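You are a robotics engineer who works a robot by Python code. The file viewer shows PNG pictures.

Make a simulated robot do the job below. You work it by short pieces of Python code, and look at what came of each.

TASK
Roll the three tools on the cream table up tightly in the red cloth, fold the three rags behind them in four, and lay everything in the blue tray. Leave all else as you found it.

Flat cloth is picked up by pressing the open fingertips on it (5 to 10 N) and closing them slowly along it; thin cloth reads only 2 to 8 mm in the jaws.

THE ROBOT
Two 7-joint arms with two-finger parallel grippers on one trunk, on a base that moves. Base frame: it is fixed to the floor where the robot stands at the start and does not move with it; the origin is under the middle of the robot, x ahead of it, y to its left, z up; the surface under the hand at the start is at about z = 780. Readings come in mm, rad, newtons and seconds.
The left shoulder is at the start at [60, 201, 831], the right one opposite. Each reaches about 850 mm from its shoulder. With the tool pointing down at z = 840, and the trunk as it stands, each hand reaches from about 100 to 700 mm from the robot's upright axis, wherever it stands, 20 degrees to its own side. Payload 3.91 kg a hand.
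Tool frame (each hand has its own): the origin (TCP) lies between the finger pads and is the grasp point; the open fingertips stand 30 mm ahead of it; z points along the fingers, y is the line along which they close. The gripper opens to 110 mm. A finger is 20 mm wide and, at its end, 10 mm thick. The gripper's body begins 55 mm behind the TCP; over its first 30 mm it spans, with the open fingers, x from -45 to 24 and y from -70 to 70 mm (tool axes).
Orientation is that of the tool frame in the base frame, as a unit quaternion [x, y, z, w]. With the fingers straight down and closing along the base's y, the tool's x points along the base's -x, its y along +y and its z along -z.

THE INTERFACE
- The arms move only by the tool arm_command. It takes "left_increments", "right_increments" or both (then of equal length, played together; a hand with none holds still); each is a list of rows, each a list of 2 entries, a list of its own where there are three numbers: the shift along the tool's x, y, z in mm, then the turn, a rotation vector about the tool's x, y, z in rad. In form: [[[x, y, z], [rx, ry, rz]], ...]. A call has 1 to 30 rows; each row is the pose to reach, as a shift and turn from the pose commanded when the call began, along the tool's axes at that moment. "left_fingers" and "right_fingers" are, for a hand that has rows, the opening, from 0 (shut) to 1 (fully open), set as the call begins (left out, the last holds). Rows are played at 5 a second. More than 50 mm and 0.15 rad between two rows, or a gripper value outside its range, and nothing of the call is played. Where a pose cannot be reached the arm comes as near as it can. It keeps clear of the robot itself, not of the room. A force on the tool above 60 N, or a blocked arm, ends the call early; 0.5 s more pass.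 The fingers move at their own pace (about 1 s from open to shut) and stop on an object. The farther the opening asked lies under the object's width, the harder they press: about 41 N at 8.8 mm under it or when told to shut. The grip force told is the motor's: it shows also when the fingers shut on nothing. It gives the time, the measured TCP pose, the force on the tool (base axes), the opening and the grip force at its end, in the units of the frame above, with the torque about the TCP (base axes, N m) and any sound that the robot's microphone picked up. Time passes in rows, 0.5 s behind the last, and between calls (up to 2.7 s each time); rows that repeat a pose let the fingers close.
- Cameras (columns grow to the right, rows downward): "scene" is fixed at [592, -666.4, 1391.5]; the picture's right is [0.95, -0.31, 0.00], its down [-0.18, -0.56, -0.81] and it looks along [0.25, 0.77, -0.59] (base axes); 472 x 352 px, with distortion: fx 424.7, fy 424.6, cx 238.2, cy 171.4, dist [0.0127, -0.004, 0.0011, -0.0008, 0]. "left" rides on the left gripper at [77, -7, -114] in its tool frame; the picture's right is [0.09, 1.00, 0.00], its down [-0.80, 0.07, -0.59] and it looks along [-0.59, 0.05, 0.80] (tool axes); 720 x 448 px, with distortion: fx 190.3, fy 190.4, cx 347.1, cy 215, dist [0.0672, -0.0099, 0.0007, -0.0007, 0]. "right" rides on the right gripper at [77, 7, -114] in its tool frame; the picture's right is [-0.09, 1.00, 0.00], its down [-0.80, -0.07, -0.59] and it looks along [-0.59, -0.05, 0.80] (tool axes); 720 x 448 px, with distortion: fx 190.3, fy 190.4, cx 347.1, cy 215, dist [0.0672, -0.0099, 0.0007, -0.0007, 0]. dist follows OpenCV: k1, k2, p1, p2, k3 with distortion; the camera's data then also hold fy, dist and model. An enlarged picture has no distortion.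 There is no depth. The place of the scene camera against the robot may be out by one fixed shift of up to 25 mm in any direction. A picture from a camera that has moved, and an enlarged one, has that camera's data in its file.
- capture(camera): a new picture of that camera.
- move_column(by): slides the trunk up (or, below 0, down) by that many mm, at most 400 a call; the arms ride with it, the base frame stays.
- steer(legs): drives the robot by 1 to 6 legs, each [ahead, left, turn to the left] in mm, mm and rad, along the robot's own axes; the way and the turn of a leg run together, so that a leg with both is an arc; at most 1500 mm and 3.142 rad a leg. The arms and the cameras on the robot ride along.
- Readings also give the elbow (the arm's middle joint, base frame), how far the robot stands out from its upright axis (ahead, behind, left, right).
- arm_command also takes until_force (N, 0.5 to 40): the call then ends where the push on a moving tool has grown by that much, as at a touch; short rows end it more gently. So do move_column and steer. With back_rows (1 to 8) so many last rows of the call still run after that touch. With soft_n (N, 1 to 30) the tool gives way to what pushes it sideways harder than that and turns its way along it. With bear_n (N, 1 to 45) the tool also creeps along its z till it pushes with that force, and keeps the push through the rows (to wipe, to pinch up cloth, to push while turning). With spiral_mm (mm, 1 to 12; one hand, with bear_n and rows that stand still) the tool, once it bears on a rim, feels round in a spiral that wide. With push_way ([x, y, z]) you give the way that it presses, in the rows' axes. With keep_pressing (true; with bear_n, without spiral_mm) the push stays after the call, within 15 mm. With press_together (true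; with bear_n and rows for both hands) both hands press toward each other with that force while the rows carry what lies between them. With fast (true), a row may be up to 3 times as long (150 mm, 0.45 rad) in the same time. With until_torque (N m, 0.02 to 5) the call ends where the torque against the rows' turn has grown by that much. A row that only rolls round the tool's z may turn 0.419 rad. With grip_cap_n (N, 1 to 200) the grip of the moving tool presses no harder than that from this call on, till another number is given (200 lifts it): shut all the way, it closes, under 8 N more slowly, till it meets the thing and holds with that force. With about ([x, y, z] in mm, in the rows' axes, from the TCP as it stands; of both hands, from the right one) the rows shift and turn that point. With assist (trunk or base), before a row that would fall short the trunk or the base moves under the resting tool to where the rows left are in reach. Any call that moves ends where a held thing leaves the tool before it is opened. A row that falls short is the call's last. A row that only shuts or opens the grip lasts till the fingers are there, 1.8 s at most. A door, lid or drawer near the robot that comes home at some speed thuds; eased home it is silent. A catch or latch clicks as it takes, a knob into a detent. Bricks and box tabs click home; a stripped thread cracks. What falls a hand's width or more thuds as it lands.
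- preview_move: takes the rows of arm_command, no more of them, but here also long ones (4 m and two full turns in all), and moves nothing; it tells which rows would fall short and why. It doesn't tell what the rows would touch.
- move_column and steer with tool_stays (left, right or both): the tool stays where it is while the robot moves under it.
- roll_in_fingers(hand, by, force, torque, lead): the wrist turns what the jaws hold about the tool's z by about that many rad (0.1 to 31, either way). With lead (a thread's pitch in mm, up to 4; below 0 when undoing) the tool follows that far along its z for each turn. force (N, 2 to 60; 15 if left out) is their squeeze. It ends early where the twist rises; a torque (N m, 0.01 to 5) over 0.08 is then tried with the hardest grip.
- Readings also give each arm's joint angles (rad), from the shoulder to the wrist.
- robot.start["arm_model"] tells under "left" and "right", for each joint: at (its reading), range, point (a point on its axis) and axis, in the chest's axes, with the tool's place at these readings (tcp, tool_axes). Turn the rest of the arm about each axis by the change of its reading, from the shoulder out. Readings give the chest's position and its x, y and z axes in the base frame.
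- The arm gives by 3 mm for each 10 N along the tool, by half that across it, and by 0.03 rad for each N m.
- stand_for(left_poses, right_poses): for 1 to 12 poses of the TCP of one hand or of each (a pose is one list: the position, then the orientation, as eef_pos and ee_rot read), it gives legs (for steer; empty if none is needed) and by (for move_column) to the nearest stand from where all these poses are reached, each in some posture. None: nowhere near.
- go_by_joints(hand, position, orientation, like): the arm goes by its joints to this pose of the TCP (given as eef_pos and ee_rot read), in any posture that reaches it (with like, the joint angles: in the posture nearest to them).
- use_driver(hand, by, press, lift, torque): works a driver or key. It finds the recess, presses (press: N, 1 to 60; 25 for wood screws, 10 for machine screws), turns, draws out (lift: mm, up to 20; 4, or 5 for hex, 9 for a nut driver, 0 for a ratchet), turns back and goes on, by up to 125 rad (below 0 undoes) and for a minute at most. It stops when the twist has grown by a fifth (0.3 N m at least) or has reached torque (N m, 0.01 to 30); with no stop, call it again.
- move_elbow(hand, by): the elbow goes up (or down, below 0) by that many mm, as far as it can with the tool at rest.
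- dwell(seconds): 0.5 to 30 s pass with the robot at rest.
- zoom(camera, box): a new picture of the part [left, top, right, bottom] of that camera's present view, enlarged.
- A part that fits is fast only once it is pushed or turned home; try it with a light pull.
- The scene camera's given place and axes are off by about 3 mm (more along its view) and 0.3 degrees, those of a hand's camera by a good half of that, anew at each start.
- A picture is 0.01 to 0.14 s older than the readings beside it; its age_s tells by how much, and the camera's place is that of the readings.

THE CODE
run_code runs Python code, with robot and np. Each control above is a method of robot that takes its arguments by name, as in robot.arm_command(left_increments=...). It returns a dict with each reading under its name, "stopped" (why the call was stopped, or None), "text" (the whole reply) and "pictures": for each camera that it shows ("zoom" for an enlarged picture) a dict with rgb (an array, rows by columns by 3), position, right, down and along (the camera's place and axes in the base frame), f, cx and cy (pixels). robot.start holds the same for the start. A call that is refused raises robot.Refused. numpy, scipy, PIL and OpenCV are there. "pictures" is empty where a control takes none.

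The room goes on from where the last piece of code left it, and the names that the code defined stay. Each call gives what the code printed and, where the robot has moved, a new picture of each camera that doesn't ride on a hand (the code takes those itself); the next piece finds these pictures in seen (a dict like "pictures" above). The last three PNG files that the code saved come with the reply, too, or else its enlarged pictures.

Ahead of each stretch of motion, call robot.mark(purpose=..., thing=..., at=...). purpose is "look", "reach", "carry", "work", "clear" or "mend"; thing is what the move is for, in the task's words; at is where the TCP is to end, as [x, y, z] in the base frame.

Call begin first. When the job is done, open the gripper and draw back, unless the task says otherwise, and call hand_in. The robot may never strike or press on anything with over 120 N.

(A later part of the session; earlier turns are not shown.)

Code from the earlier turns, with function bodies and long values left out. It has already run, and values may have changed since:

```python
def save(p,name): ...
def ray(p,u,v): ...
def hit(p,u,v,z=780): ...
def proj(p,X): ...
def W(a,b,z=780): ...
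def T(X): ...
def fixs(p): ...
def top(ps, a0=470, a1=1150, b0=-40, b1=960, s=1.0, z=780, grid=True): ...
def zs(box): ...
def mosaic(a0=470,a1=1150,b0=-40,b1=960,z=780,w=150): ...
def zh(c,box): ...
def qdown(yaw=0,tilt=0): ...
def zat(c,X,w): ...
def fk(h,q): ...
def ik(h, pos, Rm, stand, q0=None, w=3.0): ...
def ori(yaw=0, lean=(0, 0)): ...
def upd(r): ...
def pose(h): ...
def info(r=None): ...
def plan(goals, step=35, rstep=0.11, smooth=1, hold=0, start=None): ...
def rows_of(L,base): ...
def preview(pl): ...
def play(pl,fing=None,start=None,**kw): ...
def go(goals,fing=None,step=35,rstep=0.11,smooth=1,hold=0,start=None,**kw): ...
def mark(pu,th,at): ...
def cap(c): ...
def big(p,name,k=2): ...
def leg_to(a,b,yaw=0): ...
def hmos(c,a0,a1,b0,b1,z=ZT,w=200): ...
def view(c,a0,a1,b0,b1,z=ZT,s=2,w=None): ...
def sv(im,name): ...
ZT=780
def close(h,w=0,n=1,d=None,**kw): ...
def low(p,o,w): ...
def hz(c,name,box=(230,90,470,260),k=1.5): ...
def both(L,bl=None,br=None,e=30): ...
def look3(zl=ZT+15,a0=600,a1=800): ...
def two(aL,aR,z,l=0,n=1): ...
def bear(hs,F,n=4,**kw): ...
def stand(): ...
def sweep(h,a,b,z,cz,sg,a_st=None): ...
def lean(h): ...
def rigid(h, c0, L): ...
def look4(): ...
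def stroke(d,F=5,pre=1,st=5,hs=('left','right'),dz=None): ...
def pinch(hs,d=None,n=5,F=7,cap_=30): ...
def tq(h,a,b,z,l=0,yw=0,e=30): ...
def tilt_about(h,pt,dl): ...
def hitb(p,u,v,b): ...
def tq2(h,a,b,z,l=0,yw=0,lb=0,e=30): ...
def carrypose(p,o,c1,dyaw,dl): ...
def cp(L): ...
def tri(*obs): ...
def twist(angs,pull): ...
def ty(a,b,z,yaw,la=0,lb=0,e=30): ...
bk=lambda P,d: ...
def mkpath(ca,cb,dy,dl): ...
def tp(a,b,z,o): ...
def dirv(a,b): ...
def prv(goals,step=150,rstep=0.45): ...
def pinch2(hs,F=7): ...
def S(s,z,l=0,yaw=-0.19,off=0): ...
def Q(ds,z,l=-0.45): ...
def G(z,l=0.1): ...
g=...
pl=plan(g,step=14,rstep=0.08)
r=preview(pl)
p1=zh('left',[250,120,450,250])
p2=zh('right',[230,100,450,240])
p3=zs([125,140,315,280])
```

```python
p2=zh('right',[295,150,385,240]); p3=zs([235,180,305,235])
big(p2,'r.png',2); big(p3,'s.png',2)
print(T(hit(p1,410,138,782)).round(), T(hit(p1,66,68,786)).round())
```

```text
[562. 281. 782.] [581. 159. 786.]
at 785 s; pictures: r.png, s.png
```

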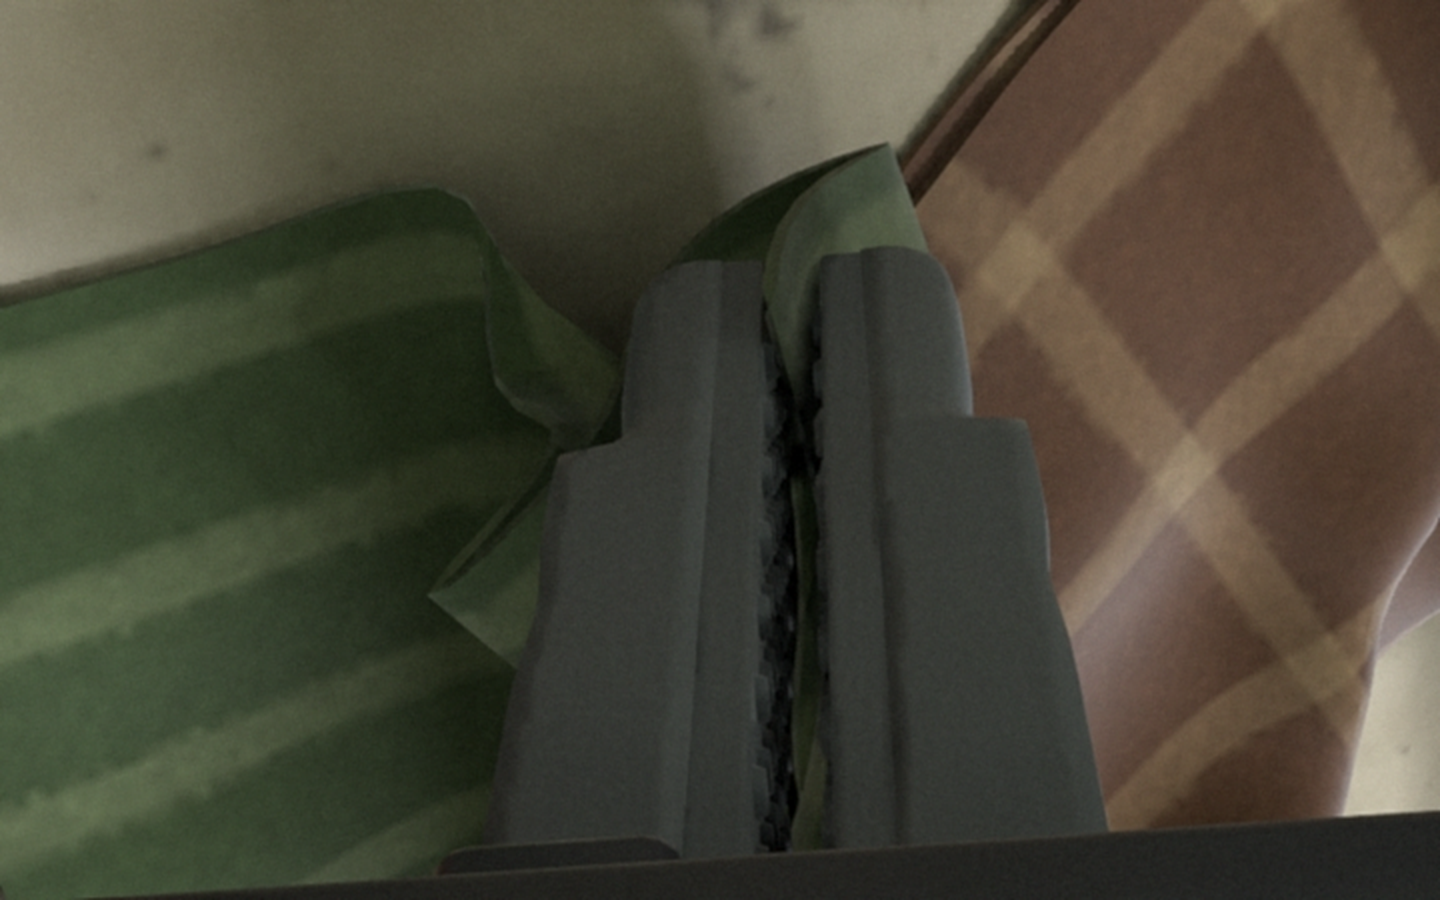

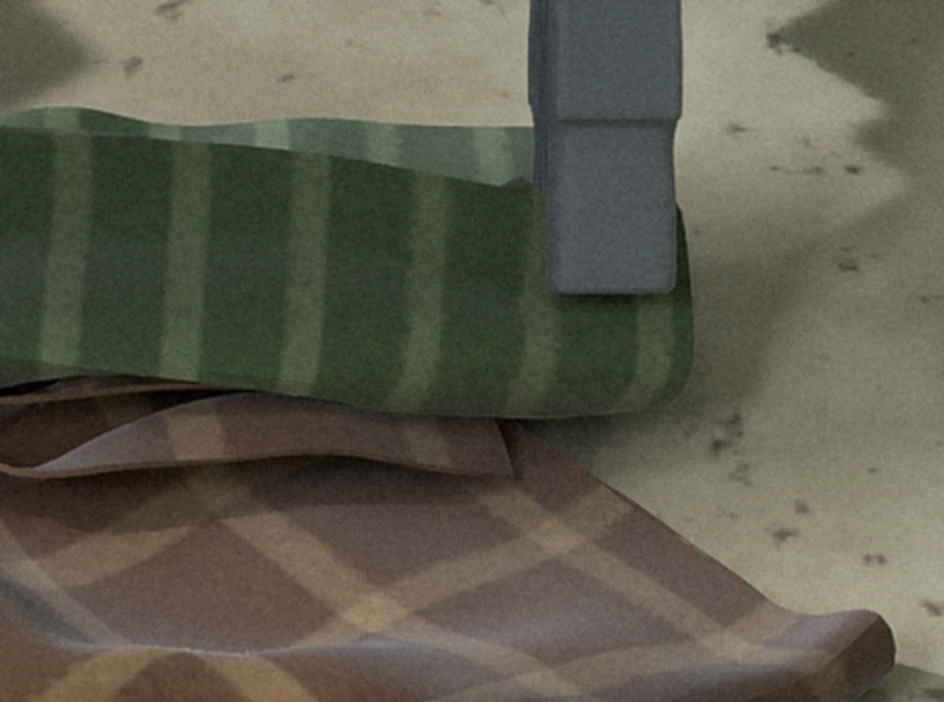

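```python
mark('clear','green rag',W(583,340,ZT+110))
g={'left':[ty(583,279,17,0.08,0,-0.6)+(2,),ty(583,292,17,0.08,0,-0.55),ty(583,312,19,0.08,0,-0.45),ty(585,325,75,0.08,0,-0.3)],
   'right':[ty(840,237,25,3.22,0,-0.6)+(2,),ty(840,255,26,3.22,0,-0.55),ty(840,282,27,3.22,0,-0.45),ty(838,300,80,3.22,0,-0.3)]}
pl=plan(g,step=14,rstep=0.08); r=preview(pl)
if 'every row' in r['text']: play(pl,fing={'left':22,'right':24})
info()
p1=zh('left',[200,100,450,250]); p2=zh('right',[250,100,480,240]); p3=zs([125,140,315,280])
big(p1,'l.png',1); big(p2,'r.png',2); big(p3,'s.png',2)
```

```text
preview: every row is in reach
["left joints allow a turn about the tool's z of: [4.363, -3.84]", "right joints allow a turn about the tool's z of: [5.76, -0.698]", 'stops so far: 1']
t=788.4 stop=None
 left: [584.8 333.8 883.6] z[-0.   -0.3  -0.96] x[-1.   -0.07  0.02] F[ 0.3  0.2 -0.1] w=22.5 g=0.0 q=[ 0.14  0.48  0.4   2.26 -0.46  0.52  0.61]
 right: [839.  308.3 888.5] z[-0.   -0.29 -0.96] x[ 1.    0.08 -0.02] F[0.4 0.9 0.8] w=24.1 g=0.0 q=[-0.4   1.32  0.32  0.78 -0.82  1.55 -2.32]
at 788 s; pictures: scene, l.png, r.png, s.png
```

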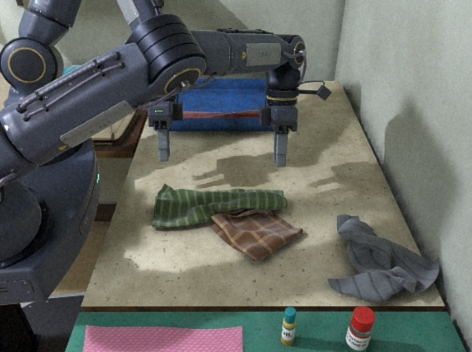

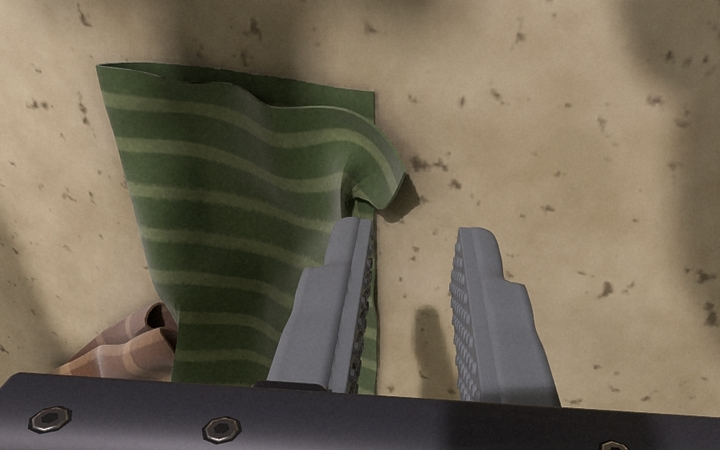

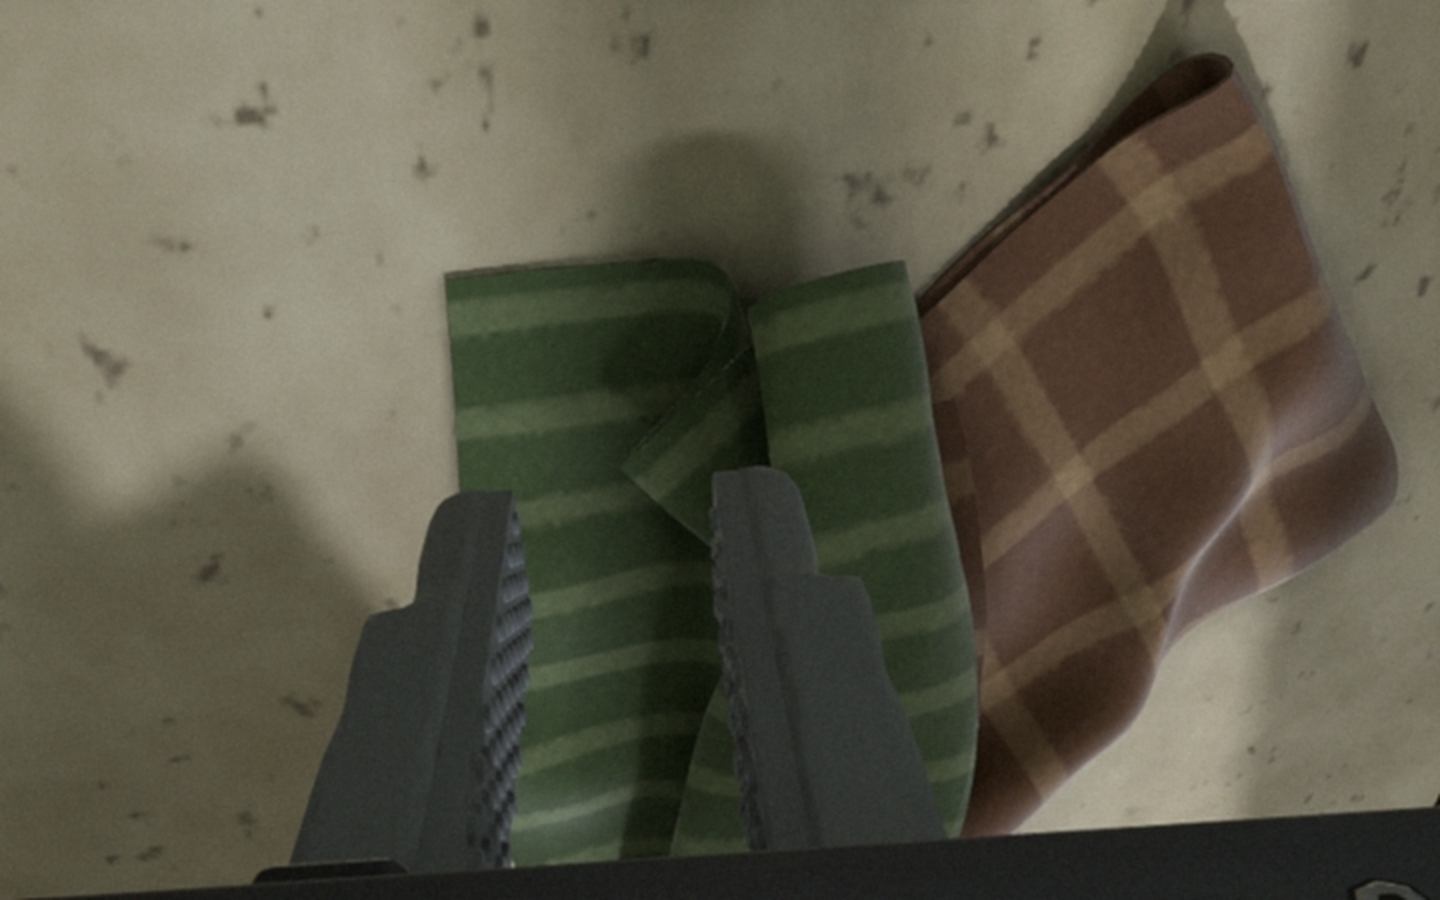

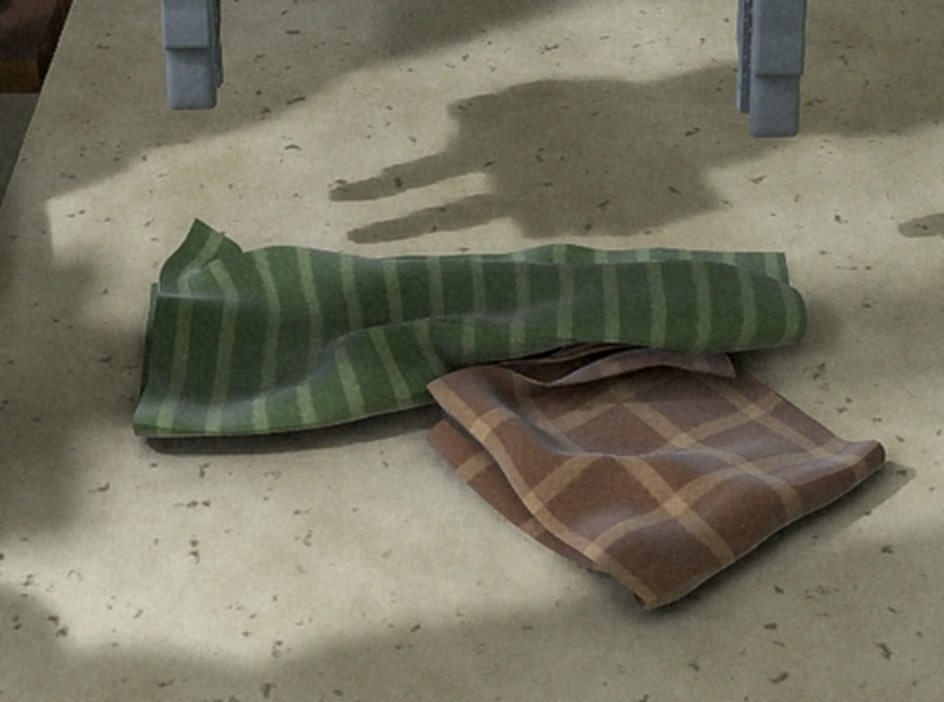

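```python
p2=zh('right',[335,130,415,190]); p3=zs([245,180,300,222])
big(p2,'r.png',2); big(p3,'s.png',2)
im=view('scene',540,920,70,340,z=792,s=3); sv(im,'l.png')
```

```text
at 788 s; pictures: r.png, s.png, l.png
```

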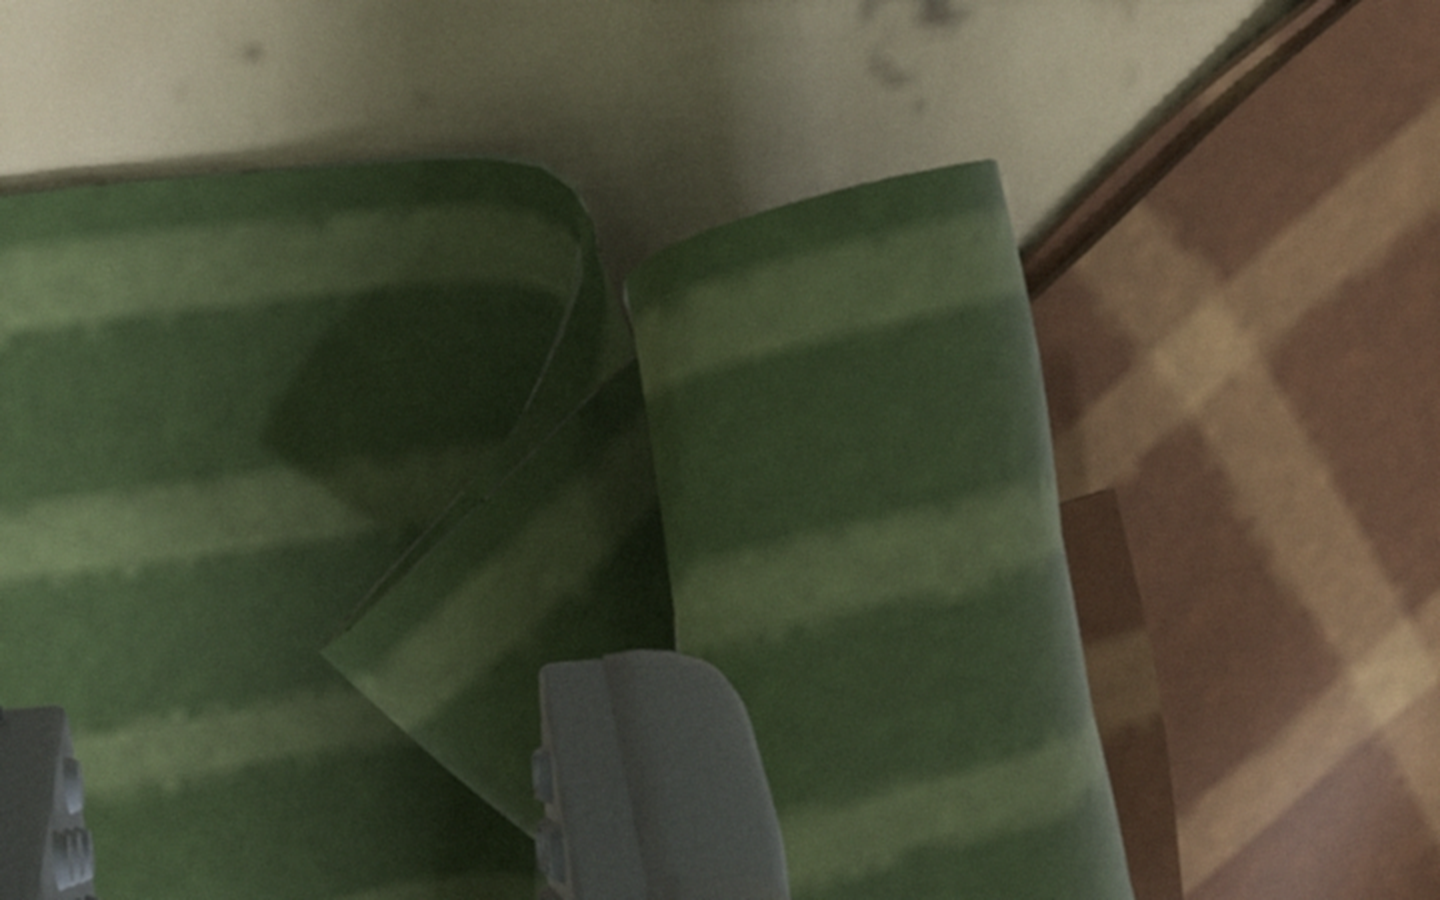

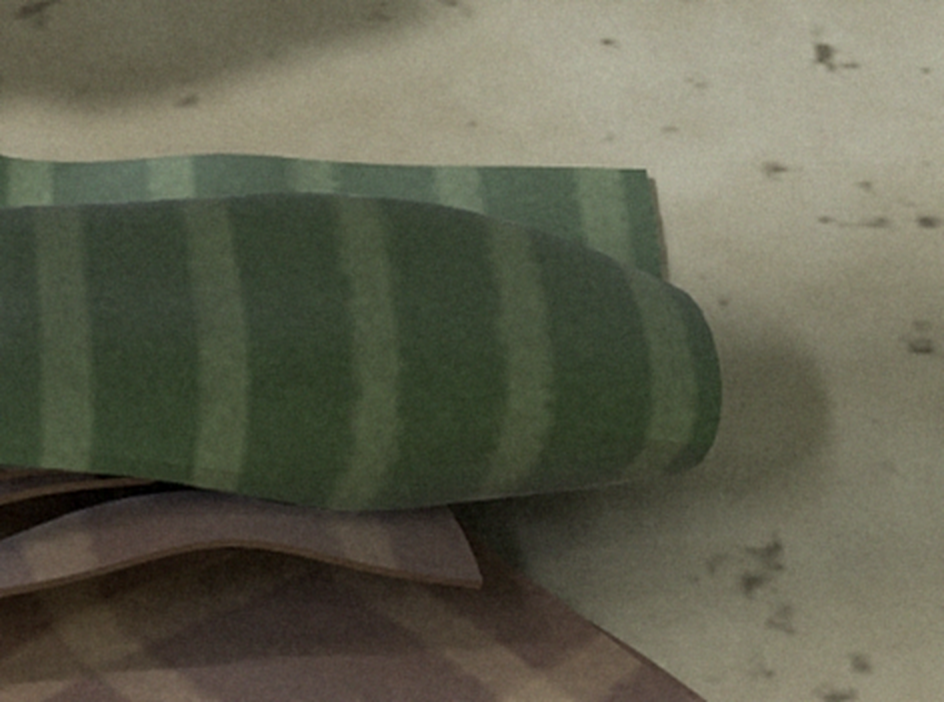

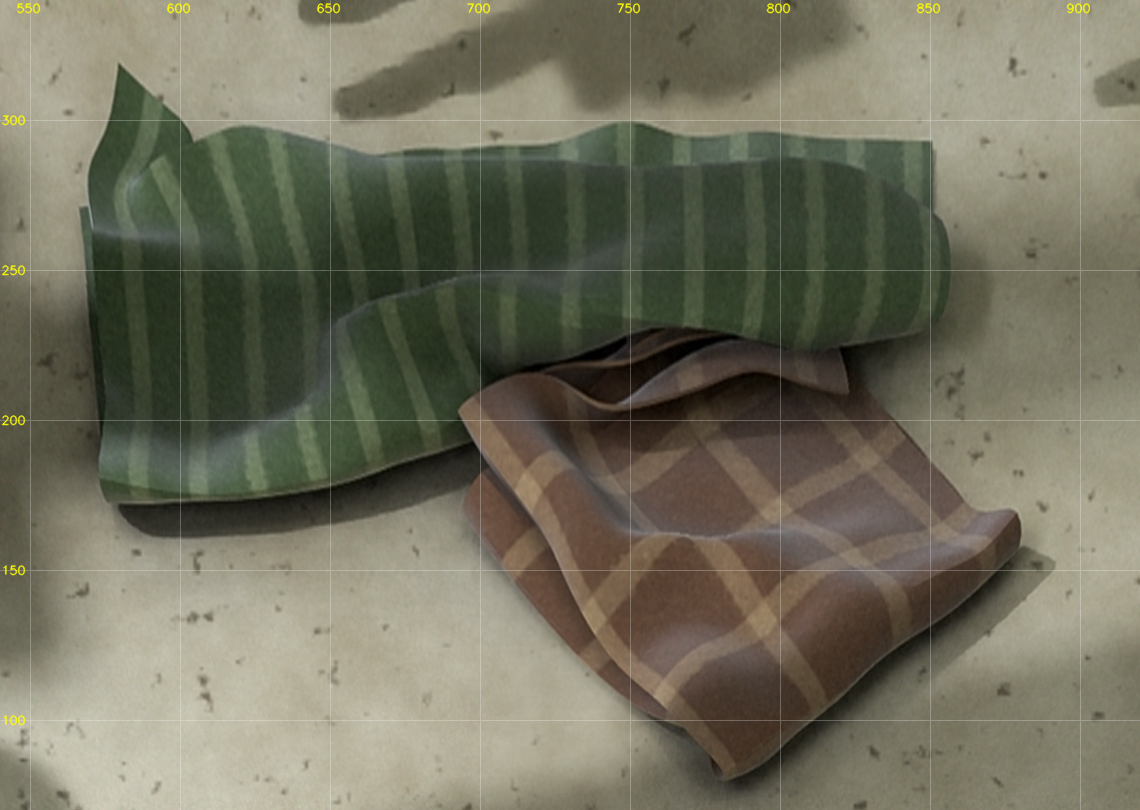

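```python
print(tri((p2,630/2,290/2),(p3,690/2,295/2)), tri((p2,997/2,160/2),(p3,715/2,440/2)))
mark('reach','green rag',W(835,325,ZT+70))
g={'left':[ty(680,330,75,0.08,0,-0.45),ty(790,320,62,0.08,0,-0.7),ty(832,300,48,0.08,0,-0.8)],
   'right':[ty(828,220,85,2.8,0,0.0),ty(812,150,75,2.2,0,0.2),ty(805,138,55,2.0,0,0.25)]}
pl=plan(g,step=30,rstep=0.11); r=preview(pl)
if 'every row' in r['text']: play(pl,fing={'left':30,'right':50})
info()
p1=zh('left',[200,100,450,250]); p2=zh('right',[230,100,480,250]); p3=zs([195,150,325,270])
big(p1,'l.png',2); big(p2,'r.png',1); big(p3,'s.png',2)
```

```text
(array([850.8, 255.2,  21.8]), array([2., 2.])) (array([854.2, 226.2,  20.7]), array([0.9, 0.9]))
preview: every row is in reach
["left joints allow a turn about the tool's z of: [3.491, -3.491]", "right joints allow a turn about the tool's z of: [5.585, -1.92]", 'stops so far: 1']
t=792.6 stop=None
 left: [832.1 322.7 848.2] z[ 0.   -0.72 -0.7 ] x[-1.   -0.06  0.06] F[ 0.1 -0.1 -0.5] w=30.4 g=0.1 q=[ 0.38  1.17  0.66  1.26 -0.2   0.94  0.06]
 right: [804.2 130.7 864.3] z[ 0.    0.25 -0.97] x[ 0.42 -0.88 -0.22] F[0.5 1.  1.2] w=50.2 g=0.1 q=[ 0.17  0.8   0.32  1.61 -0.48  0.79 -1.48]
at 793 s; pictures: scene, l.png, r.png, s.png
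```

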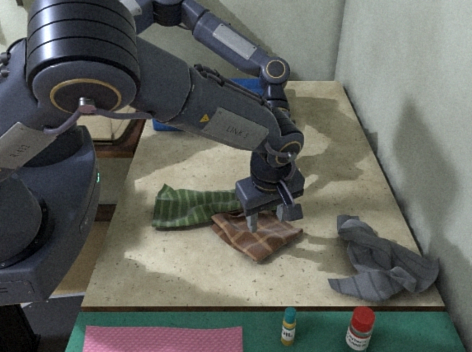

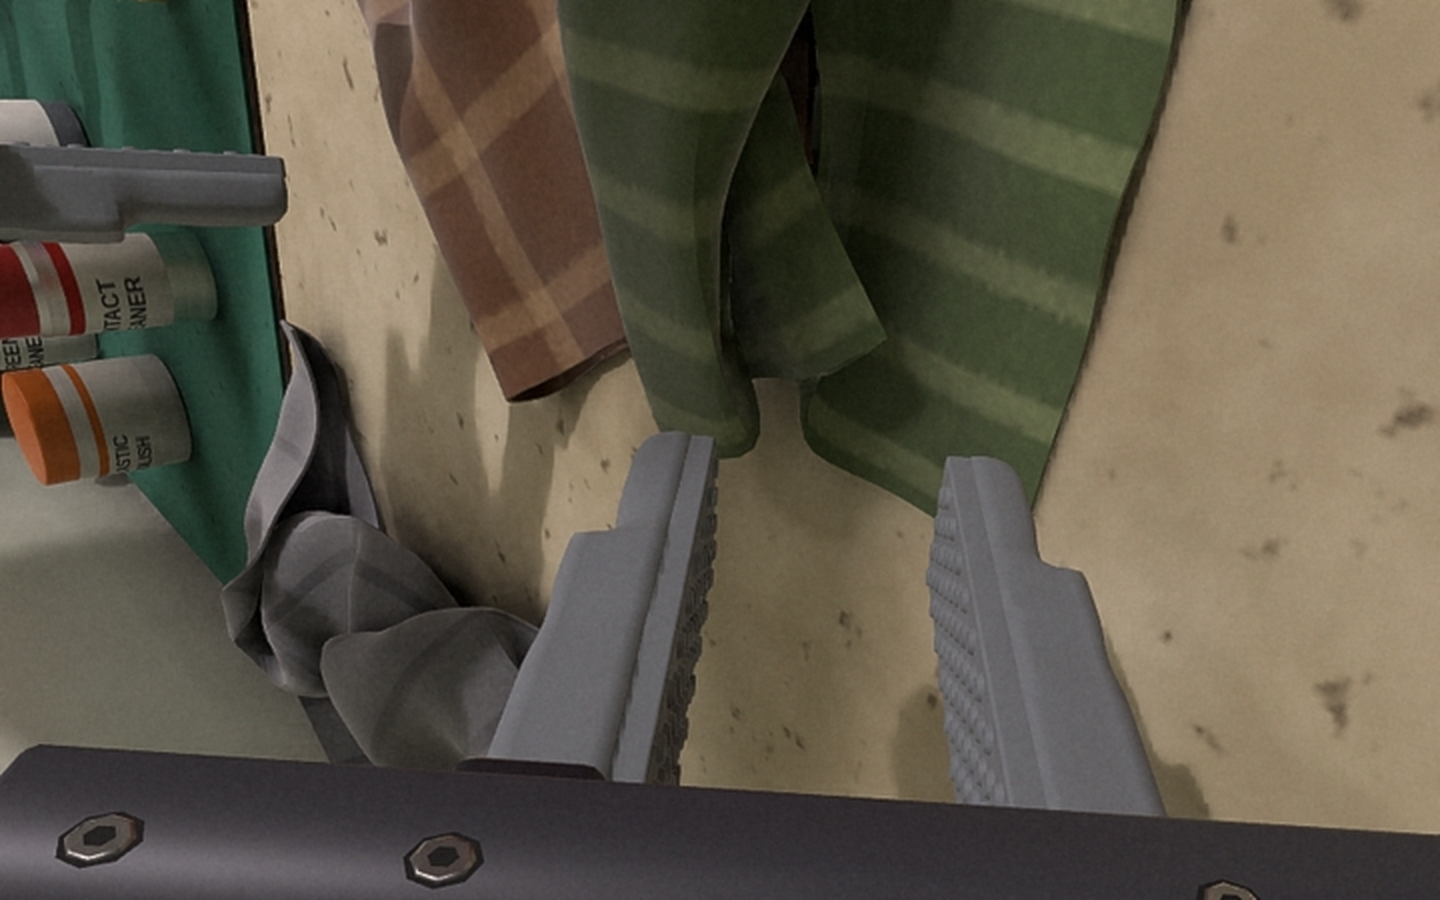

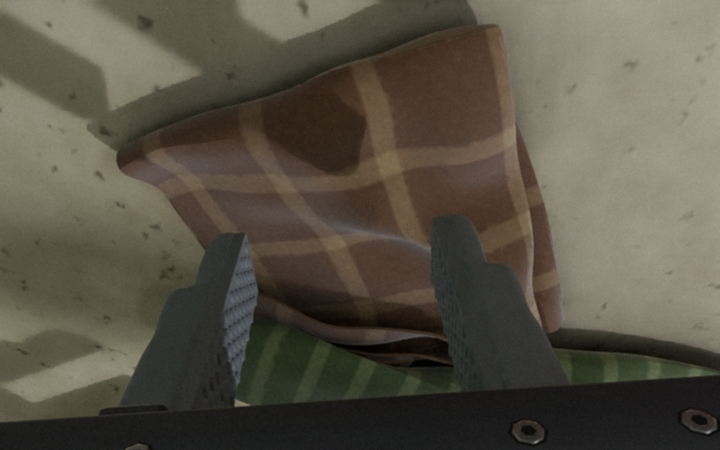

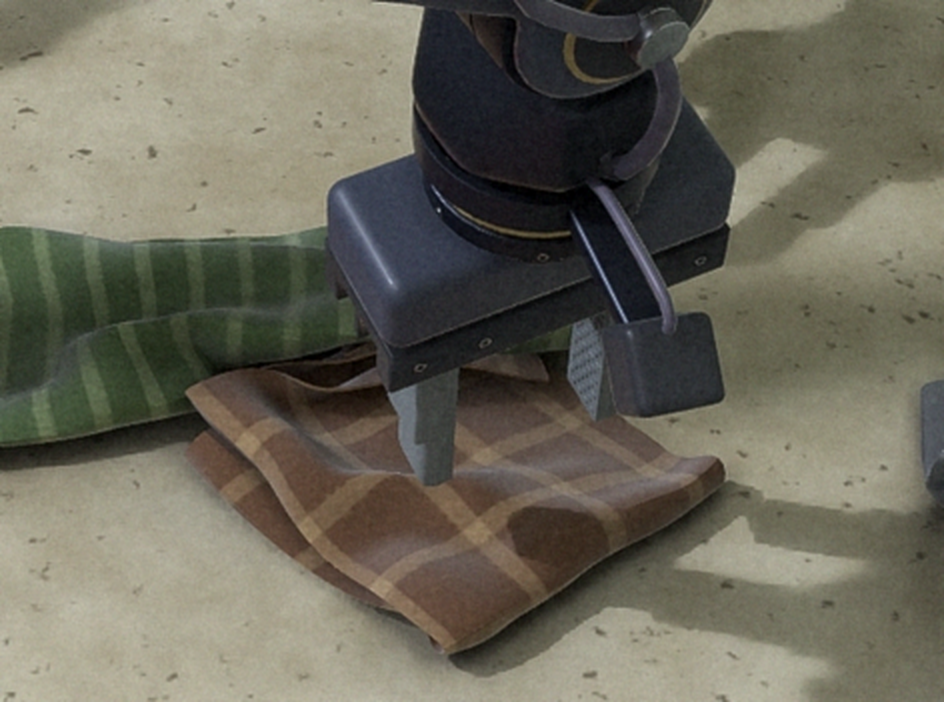

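```python
for uv in [(886,338),(1035,490),(1180,0),(805,440)]: print(T(hit(p1,uv[0]/2,uv[1]/2,784)).round())
p1b=zh('left',[290,130,370,190]); big(p1b,'l.png',2)
p1c=zh('left',[260,20,440,140]); big(p1c,'s.png',2)
```

```text
[825. 265. 784.]
[837. 304. 784.]
[765. 304. 784.]
[852. 250. 784.]
at 793 s; pictures: l.png, s.png
```

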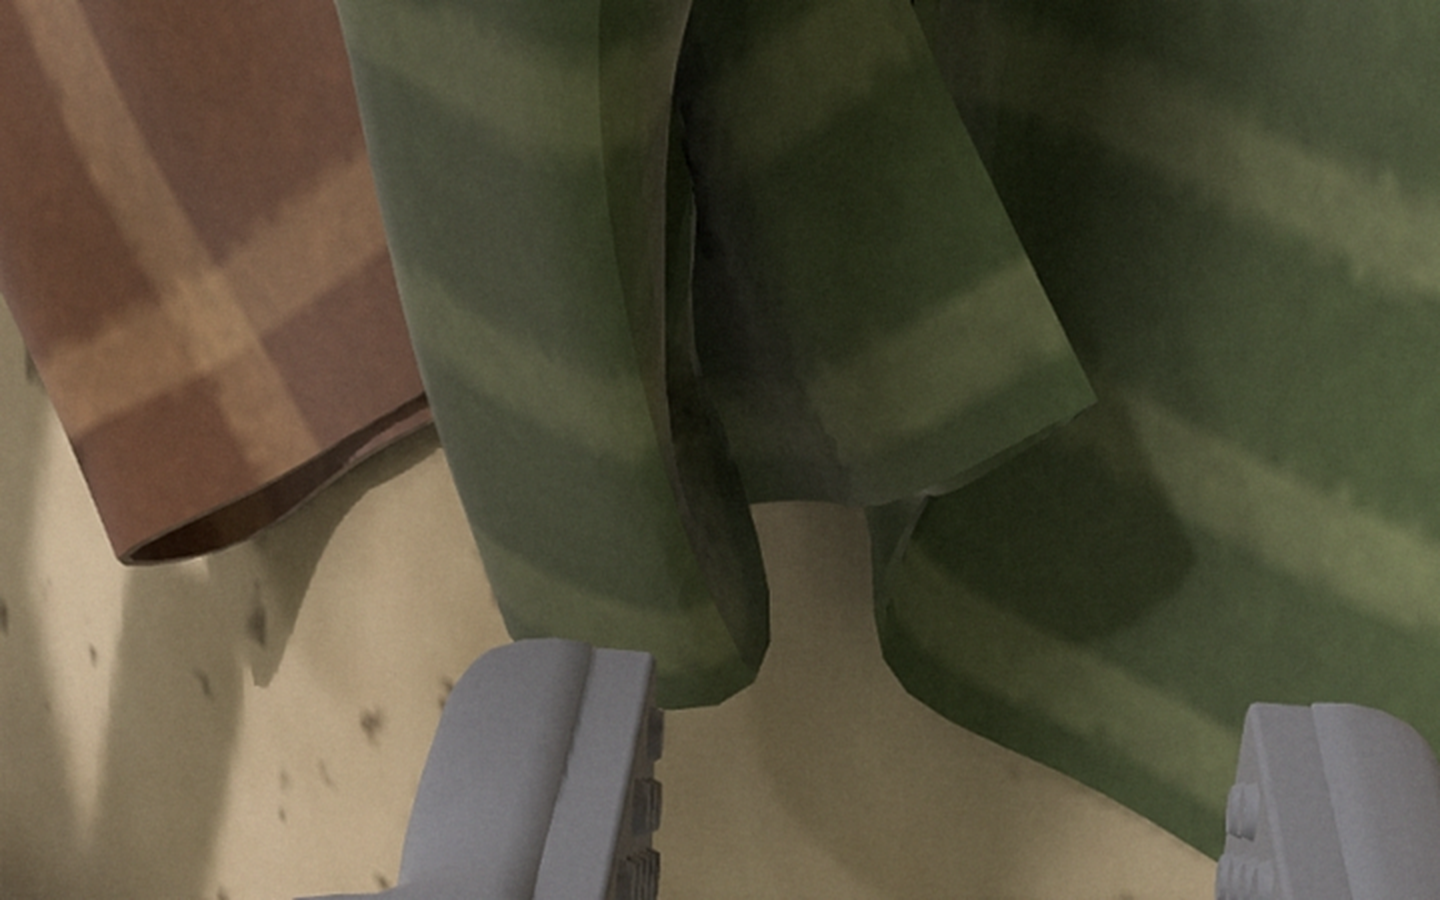

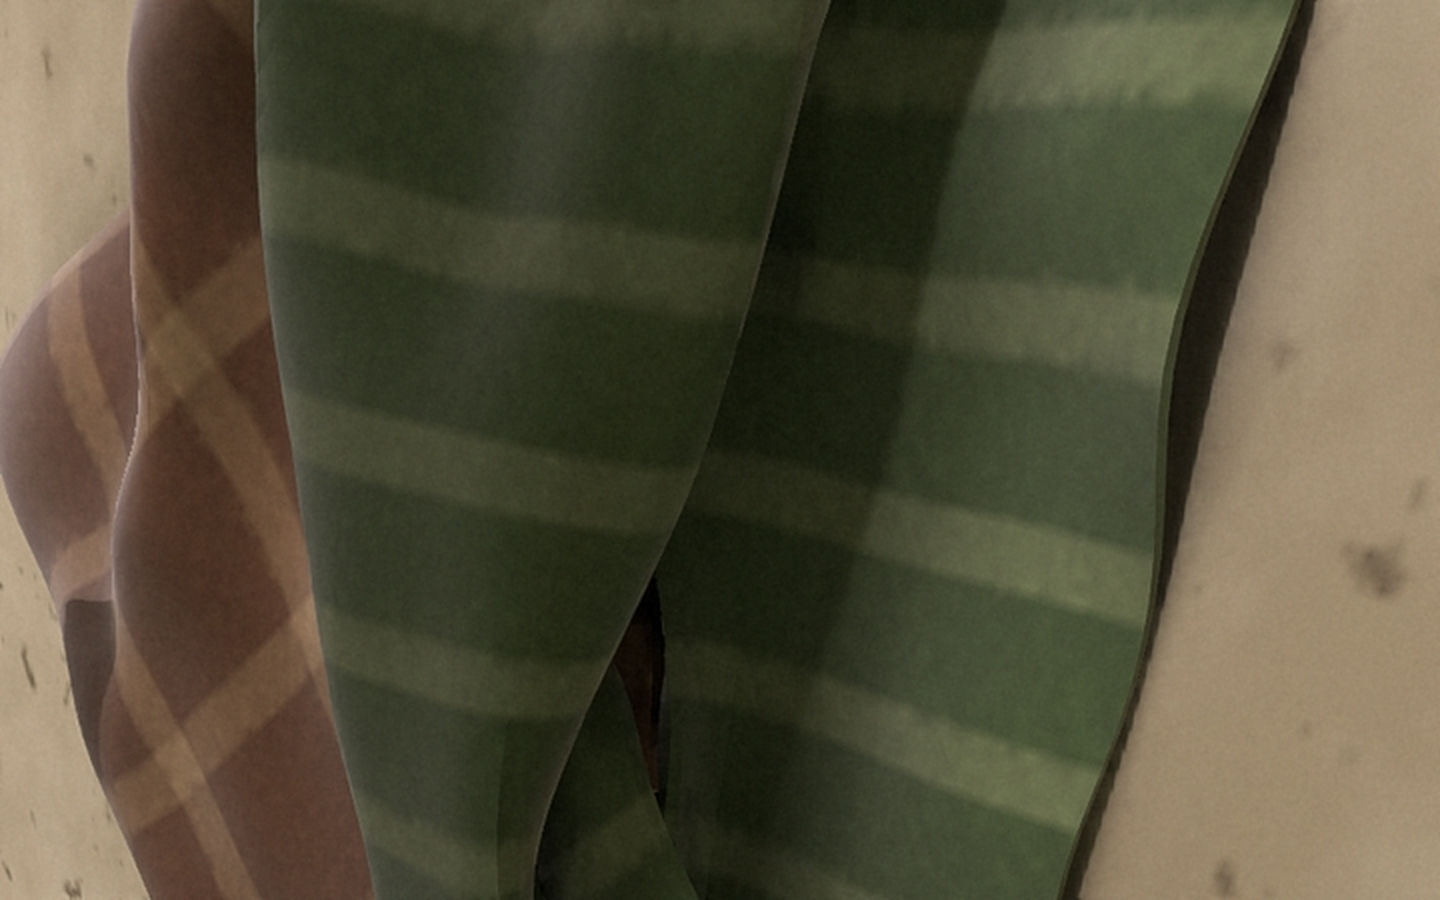

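```python
for uv in [(680,350),(745,670),(670,100)]: print(T(hitb(p1b,uv[0]/2,uv[1]/2,255)).round())
mark('reach','green rag',W(844,265,ZT+40))
g={'left':[ty(842,275,48,0.08,0,-0.8),ty(843,258,32,0.08,0,-0.8)],
   'right':[ty(805,142,25,2.0,0,0.2),ty(805,143,10,2.0,0,0.2)]}
pl=plan(g,step=15); r=preview(pl)
if 'every row' in r['text']:
    play(pl,fing={'left':24})
    bear(['right'],5,n=3,keep_pressing=True)
info()
p1=zh('left',[280,120,420,220]); big(p1,'l.png',2)
```

```text
[704. 495. 813.]
[728. 502. 804.]
[689. 490. 817.]
preview: every row is in reach
["left joints allow a turn about the tool's z of: [3.491, -3.491]", "right joints allow a turn about the tool's z of: [5.585, -1.92]", 'stops so far: 1']
t=795.0 stop=None
 left: [842.3 279.4 833.1] z[-0.   -0.72 -0.7 ] x[-1.   -0.05  0.06] F[ 0.2 -0.2 -0.1] w=24.6 g=0.0 q=[ 0.29  1.24  0.64  1.2  -0.21  0.9   0.09]
 right: [805.1 137.7 817.7] z[-0.    0.2  -0.98] x[ 0.42 -0.89 -0.19] F[0.1 0.6 2.2] w=50.2 g=0.0 q=[ 0.12  0.9   0.26  1.59 -0.54  0.72 -1.43]
at 795 s; pictures: scene, l.png
```

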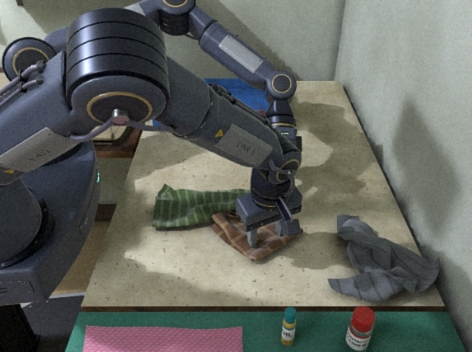

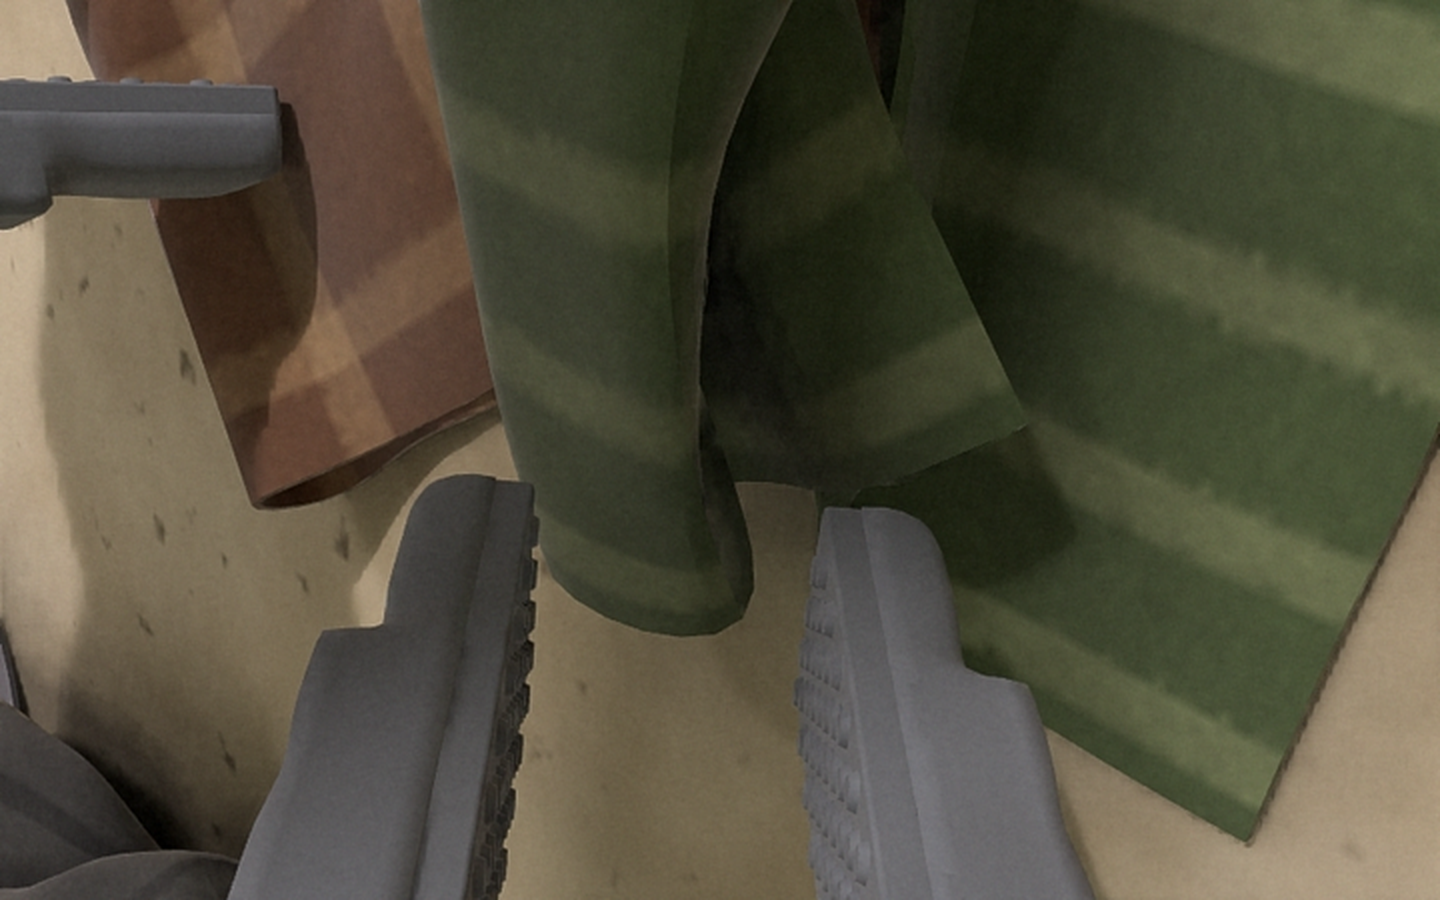

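```python
print(tri((p1b,748/2,680/2),(p1,738/2,618/2)), tri((p1b,1097/2,402/2),(p1,1029/2,423/2)), T(hit(p1,1250/2,842/2,782)))
for b in (245,250,255): print(hitb(p1,738/2,618/2,b), hitb(p1,700/2,400/2,b))
```

```text
(array([845.7, 257.7,  26. ]), array([0., 0.])) (array([817.7, 279.2,  20. ]), array([0.1, 0.1])) [852.13353366 304.54415506 782.        ]
[856.32167027 245.         790.3676985 ] [828.99599352 245.         802.80218646]
[852.12273367 250.         796.532403  ] [826.06810346 250.         808.38850408]
[847.92379707 255.         802.69710751] [823.1402134  255.         813.97482171]
at 795 s; pictures: none, as the robot has not moved
```

```python
bear(['right'],5,n=3,keep_pressing=True)
go({'left':[ty(841,241,18,0.08,0,-0.8)]},fing={'left':21},step=10)
close('left',0,n=3,grip_cap_n=30)
info()
p1=zh('left',[280,120,420,220]); big(p1,'l.png',2)
```

```text
["left joints allow a turn about the tool's z of: [3.491, -3.491]", 'stops so far: 1']
t=800.1 stop=None
 left: [841.1 261.8 818.8] z[-0.01 -0.72 -0.7 ] x[-1.   -0.05  0.06] F[ 0.2 -0.4 -0.3] w=2.3 g=25.3 q=[ 0.27  1.28  0.63  1.2  -0.21  0.86  0.1 ]
 right: [805.1 137.6 817.1] z[-0.    0.2  -0.98] x[ 0.42 -0.89 -0.19] F[0.6 0.4 5.4] w=50.0 g=0.0 q=[ 0.12  0.9   0.26  1.59 -0.54  0.72 -1.43]
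at 800 s; pictures: scene, l.png
```

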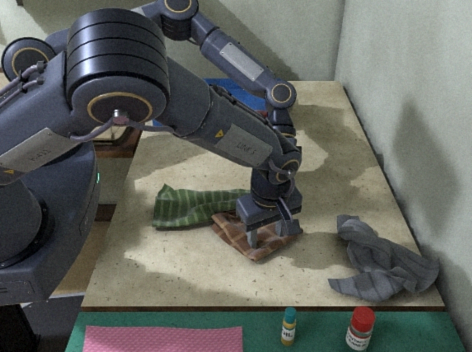

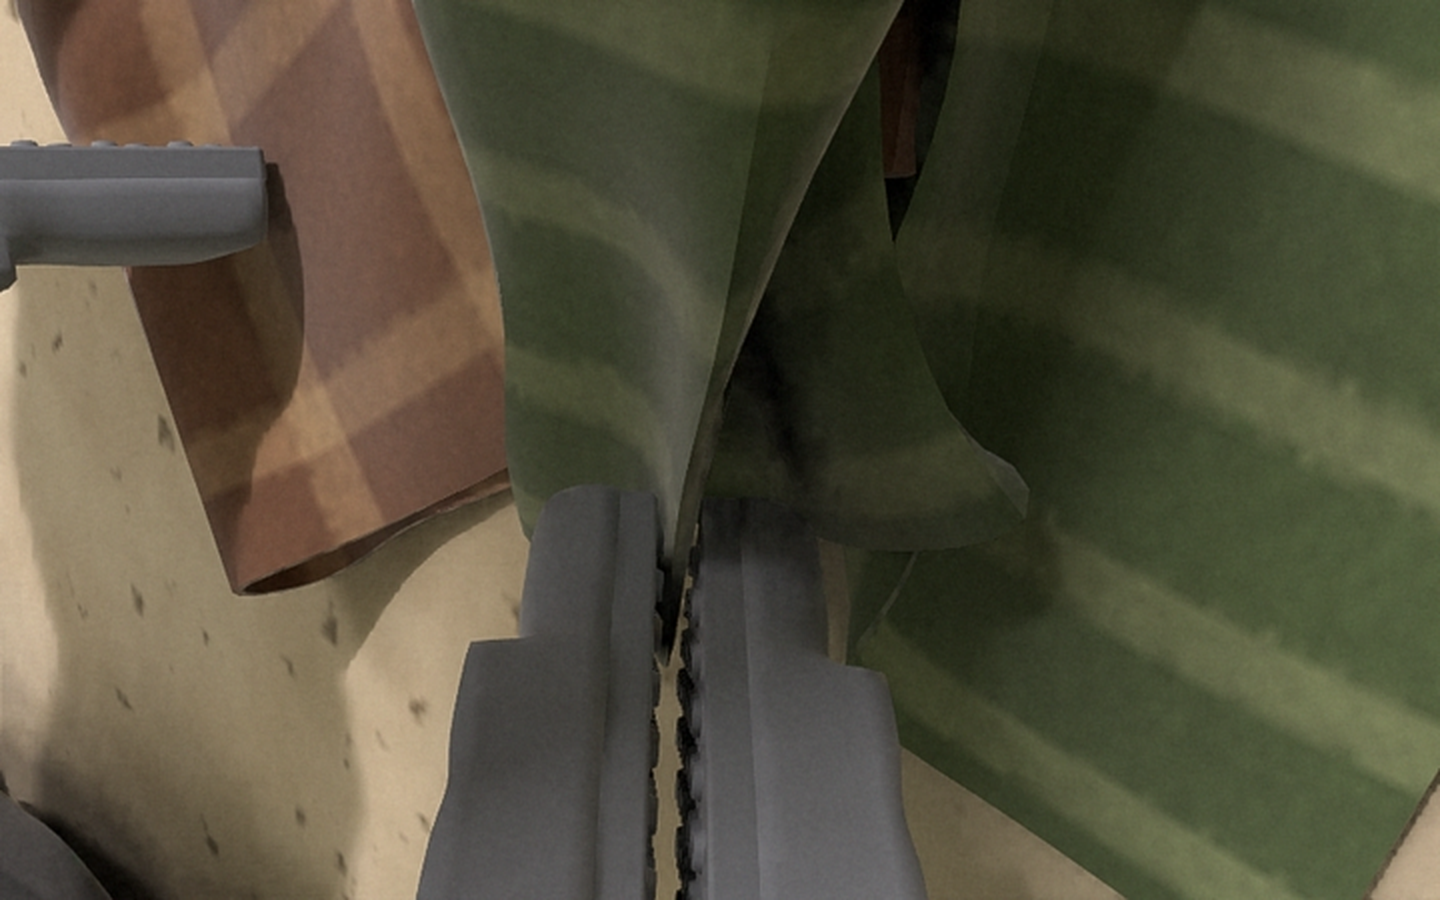

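```python
mark('work','green rag',W(843,320,ZT+70))
go({'left':[ty(842,255,42,0.08,0,-0.8),ty(843,298,48,0.08,0,-0.8)]},step=14)
info()
p1=zh('left',[230,60,450,240]); big(p1,'l.png',2)
```

```text
["left joints allow a turn about the tool's z of: [3.491, -3.491]", 'stops so far: 1']
t=802.2 stop=None
 left: [842.7 320.  849.3] z[ 0.01 -0.72 -0.7 ] x[-1.   -0.06  0.05] F[ 0.2 -0.4 -0.4] w=2.3 g=24.9 q=[ 0.36  1.19  0.67  1.21 -0.21  0.96  0.06]
 right: [805.1 137.6 817.1] z[-0.    0.2  -0.98] x[ 0.42 -0.89 -0.18] F[0.4 0.3 5.2] w=50.0 g=0.0 q=[ 0.12  0.9   0.26  1.59 -0.54  0.72 -1.43]
at 802 s; pictures: scene, l.png
```

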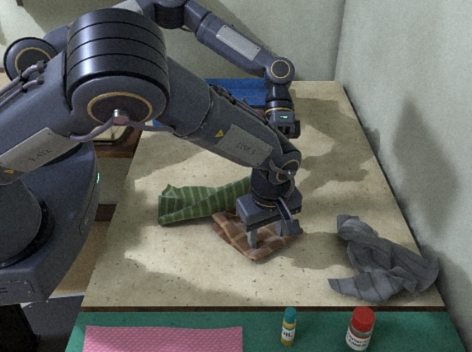

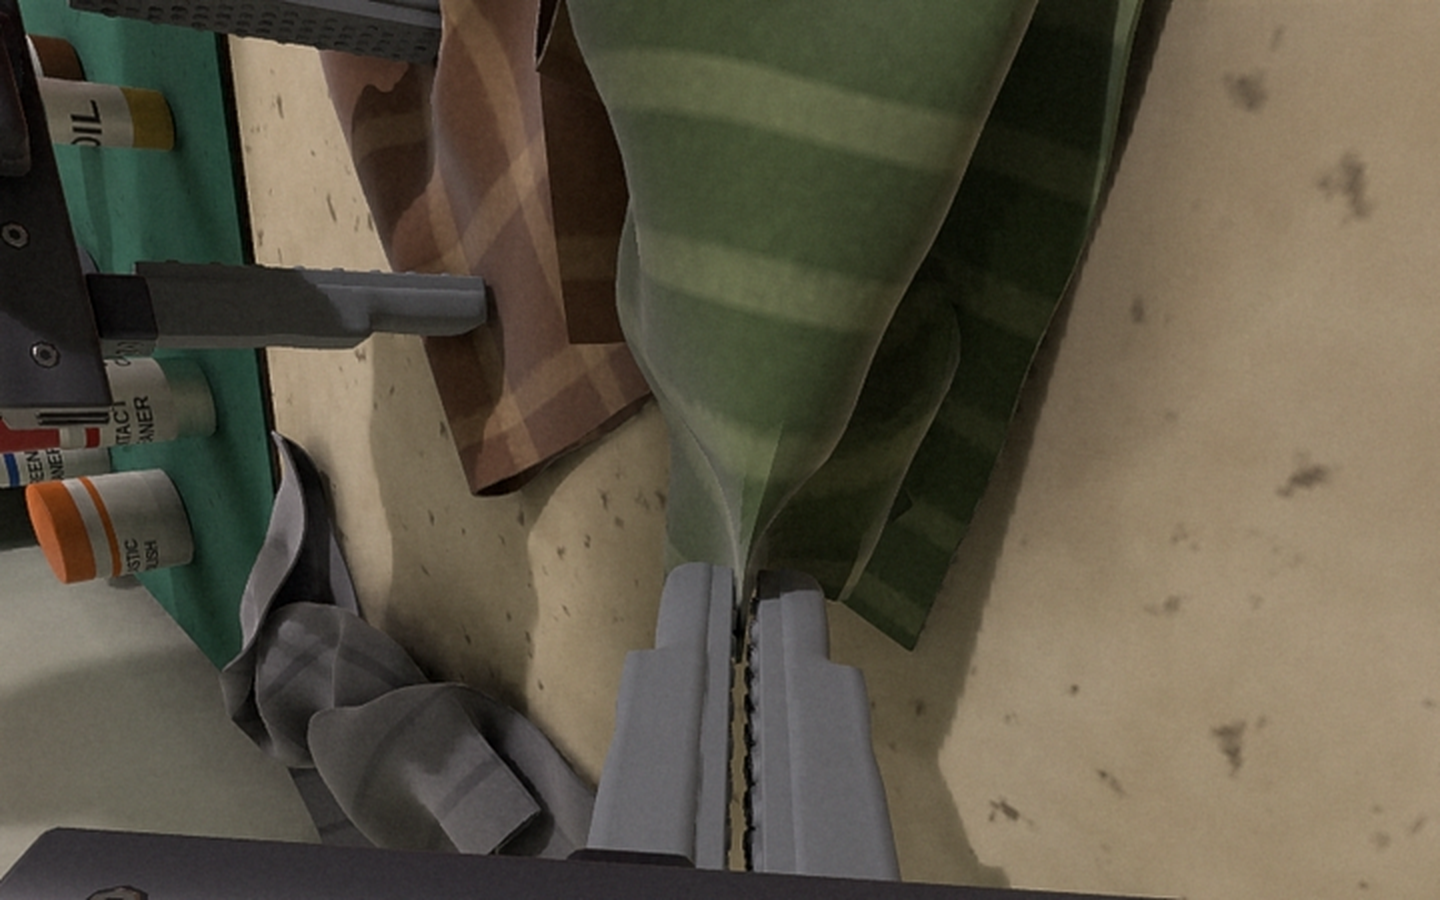

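```python
p1b=zh('left',[315,130,405,200]); big(p1b,'l.png',2)
p3=zs([145,150,275,250]); big(p3,'s.png',2)
p2=zh('right',[230,130,480,250]); big(p2,'r.png',1)
print(T(hit(p1,912/2,650/2,782)))
```

```text
[859.12229127 300.43631317 782.        ]
at 802 s; pictures: l.png, s.png, r.png
```

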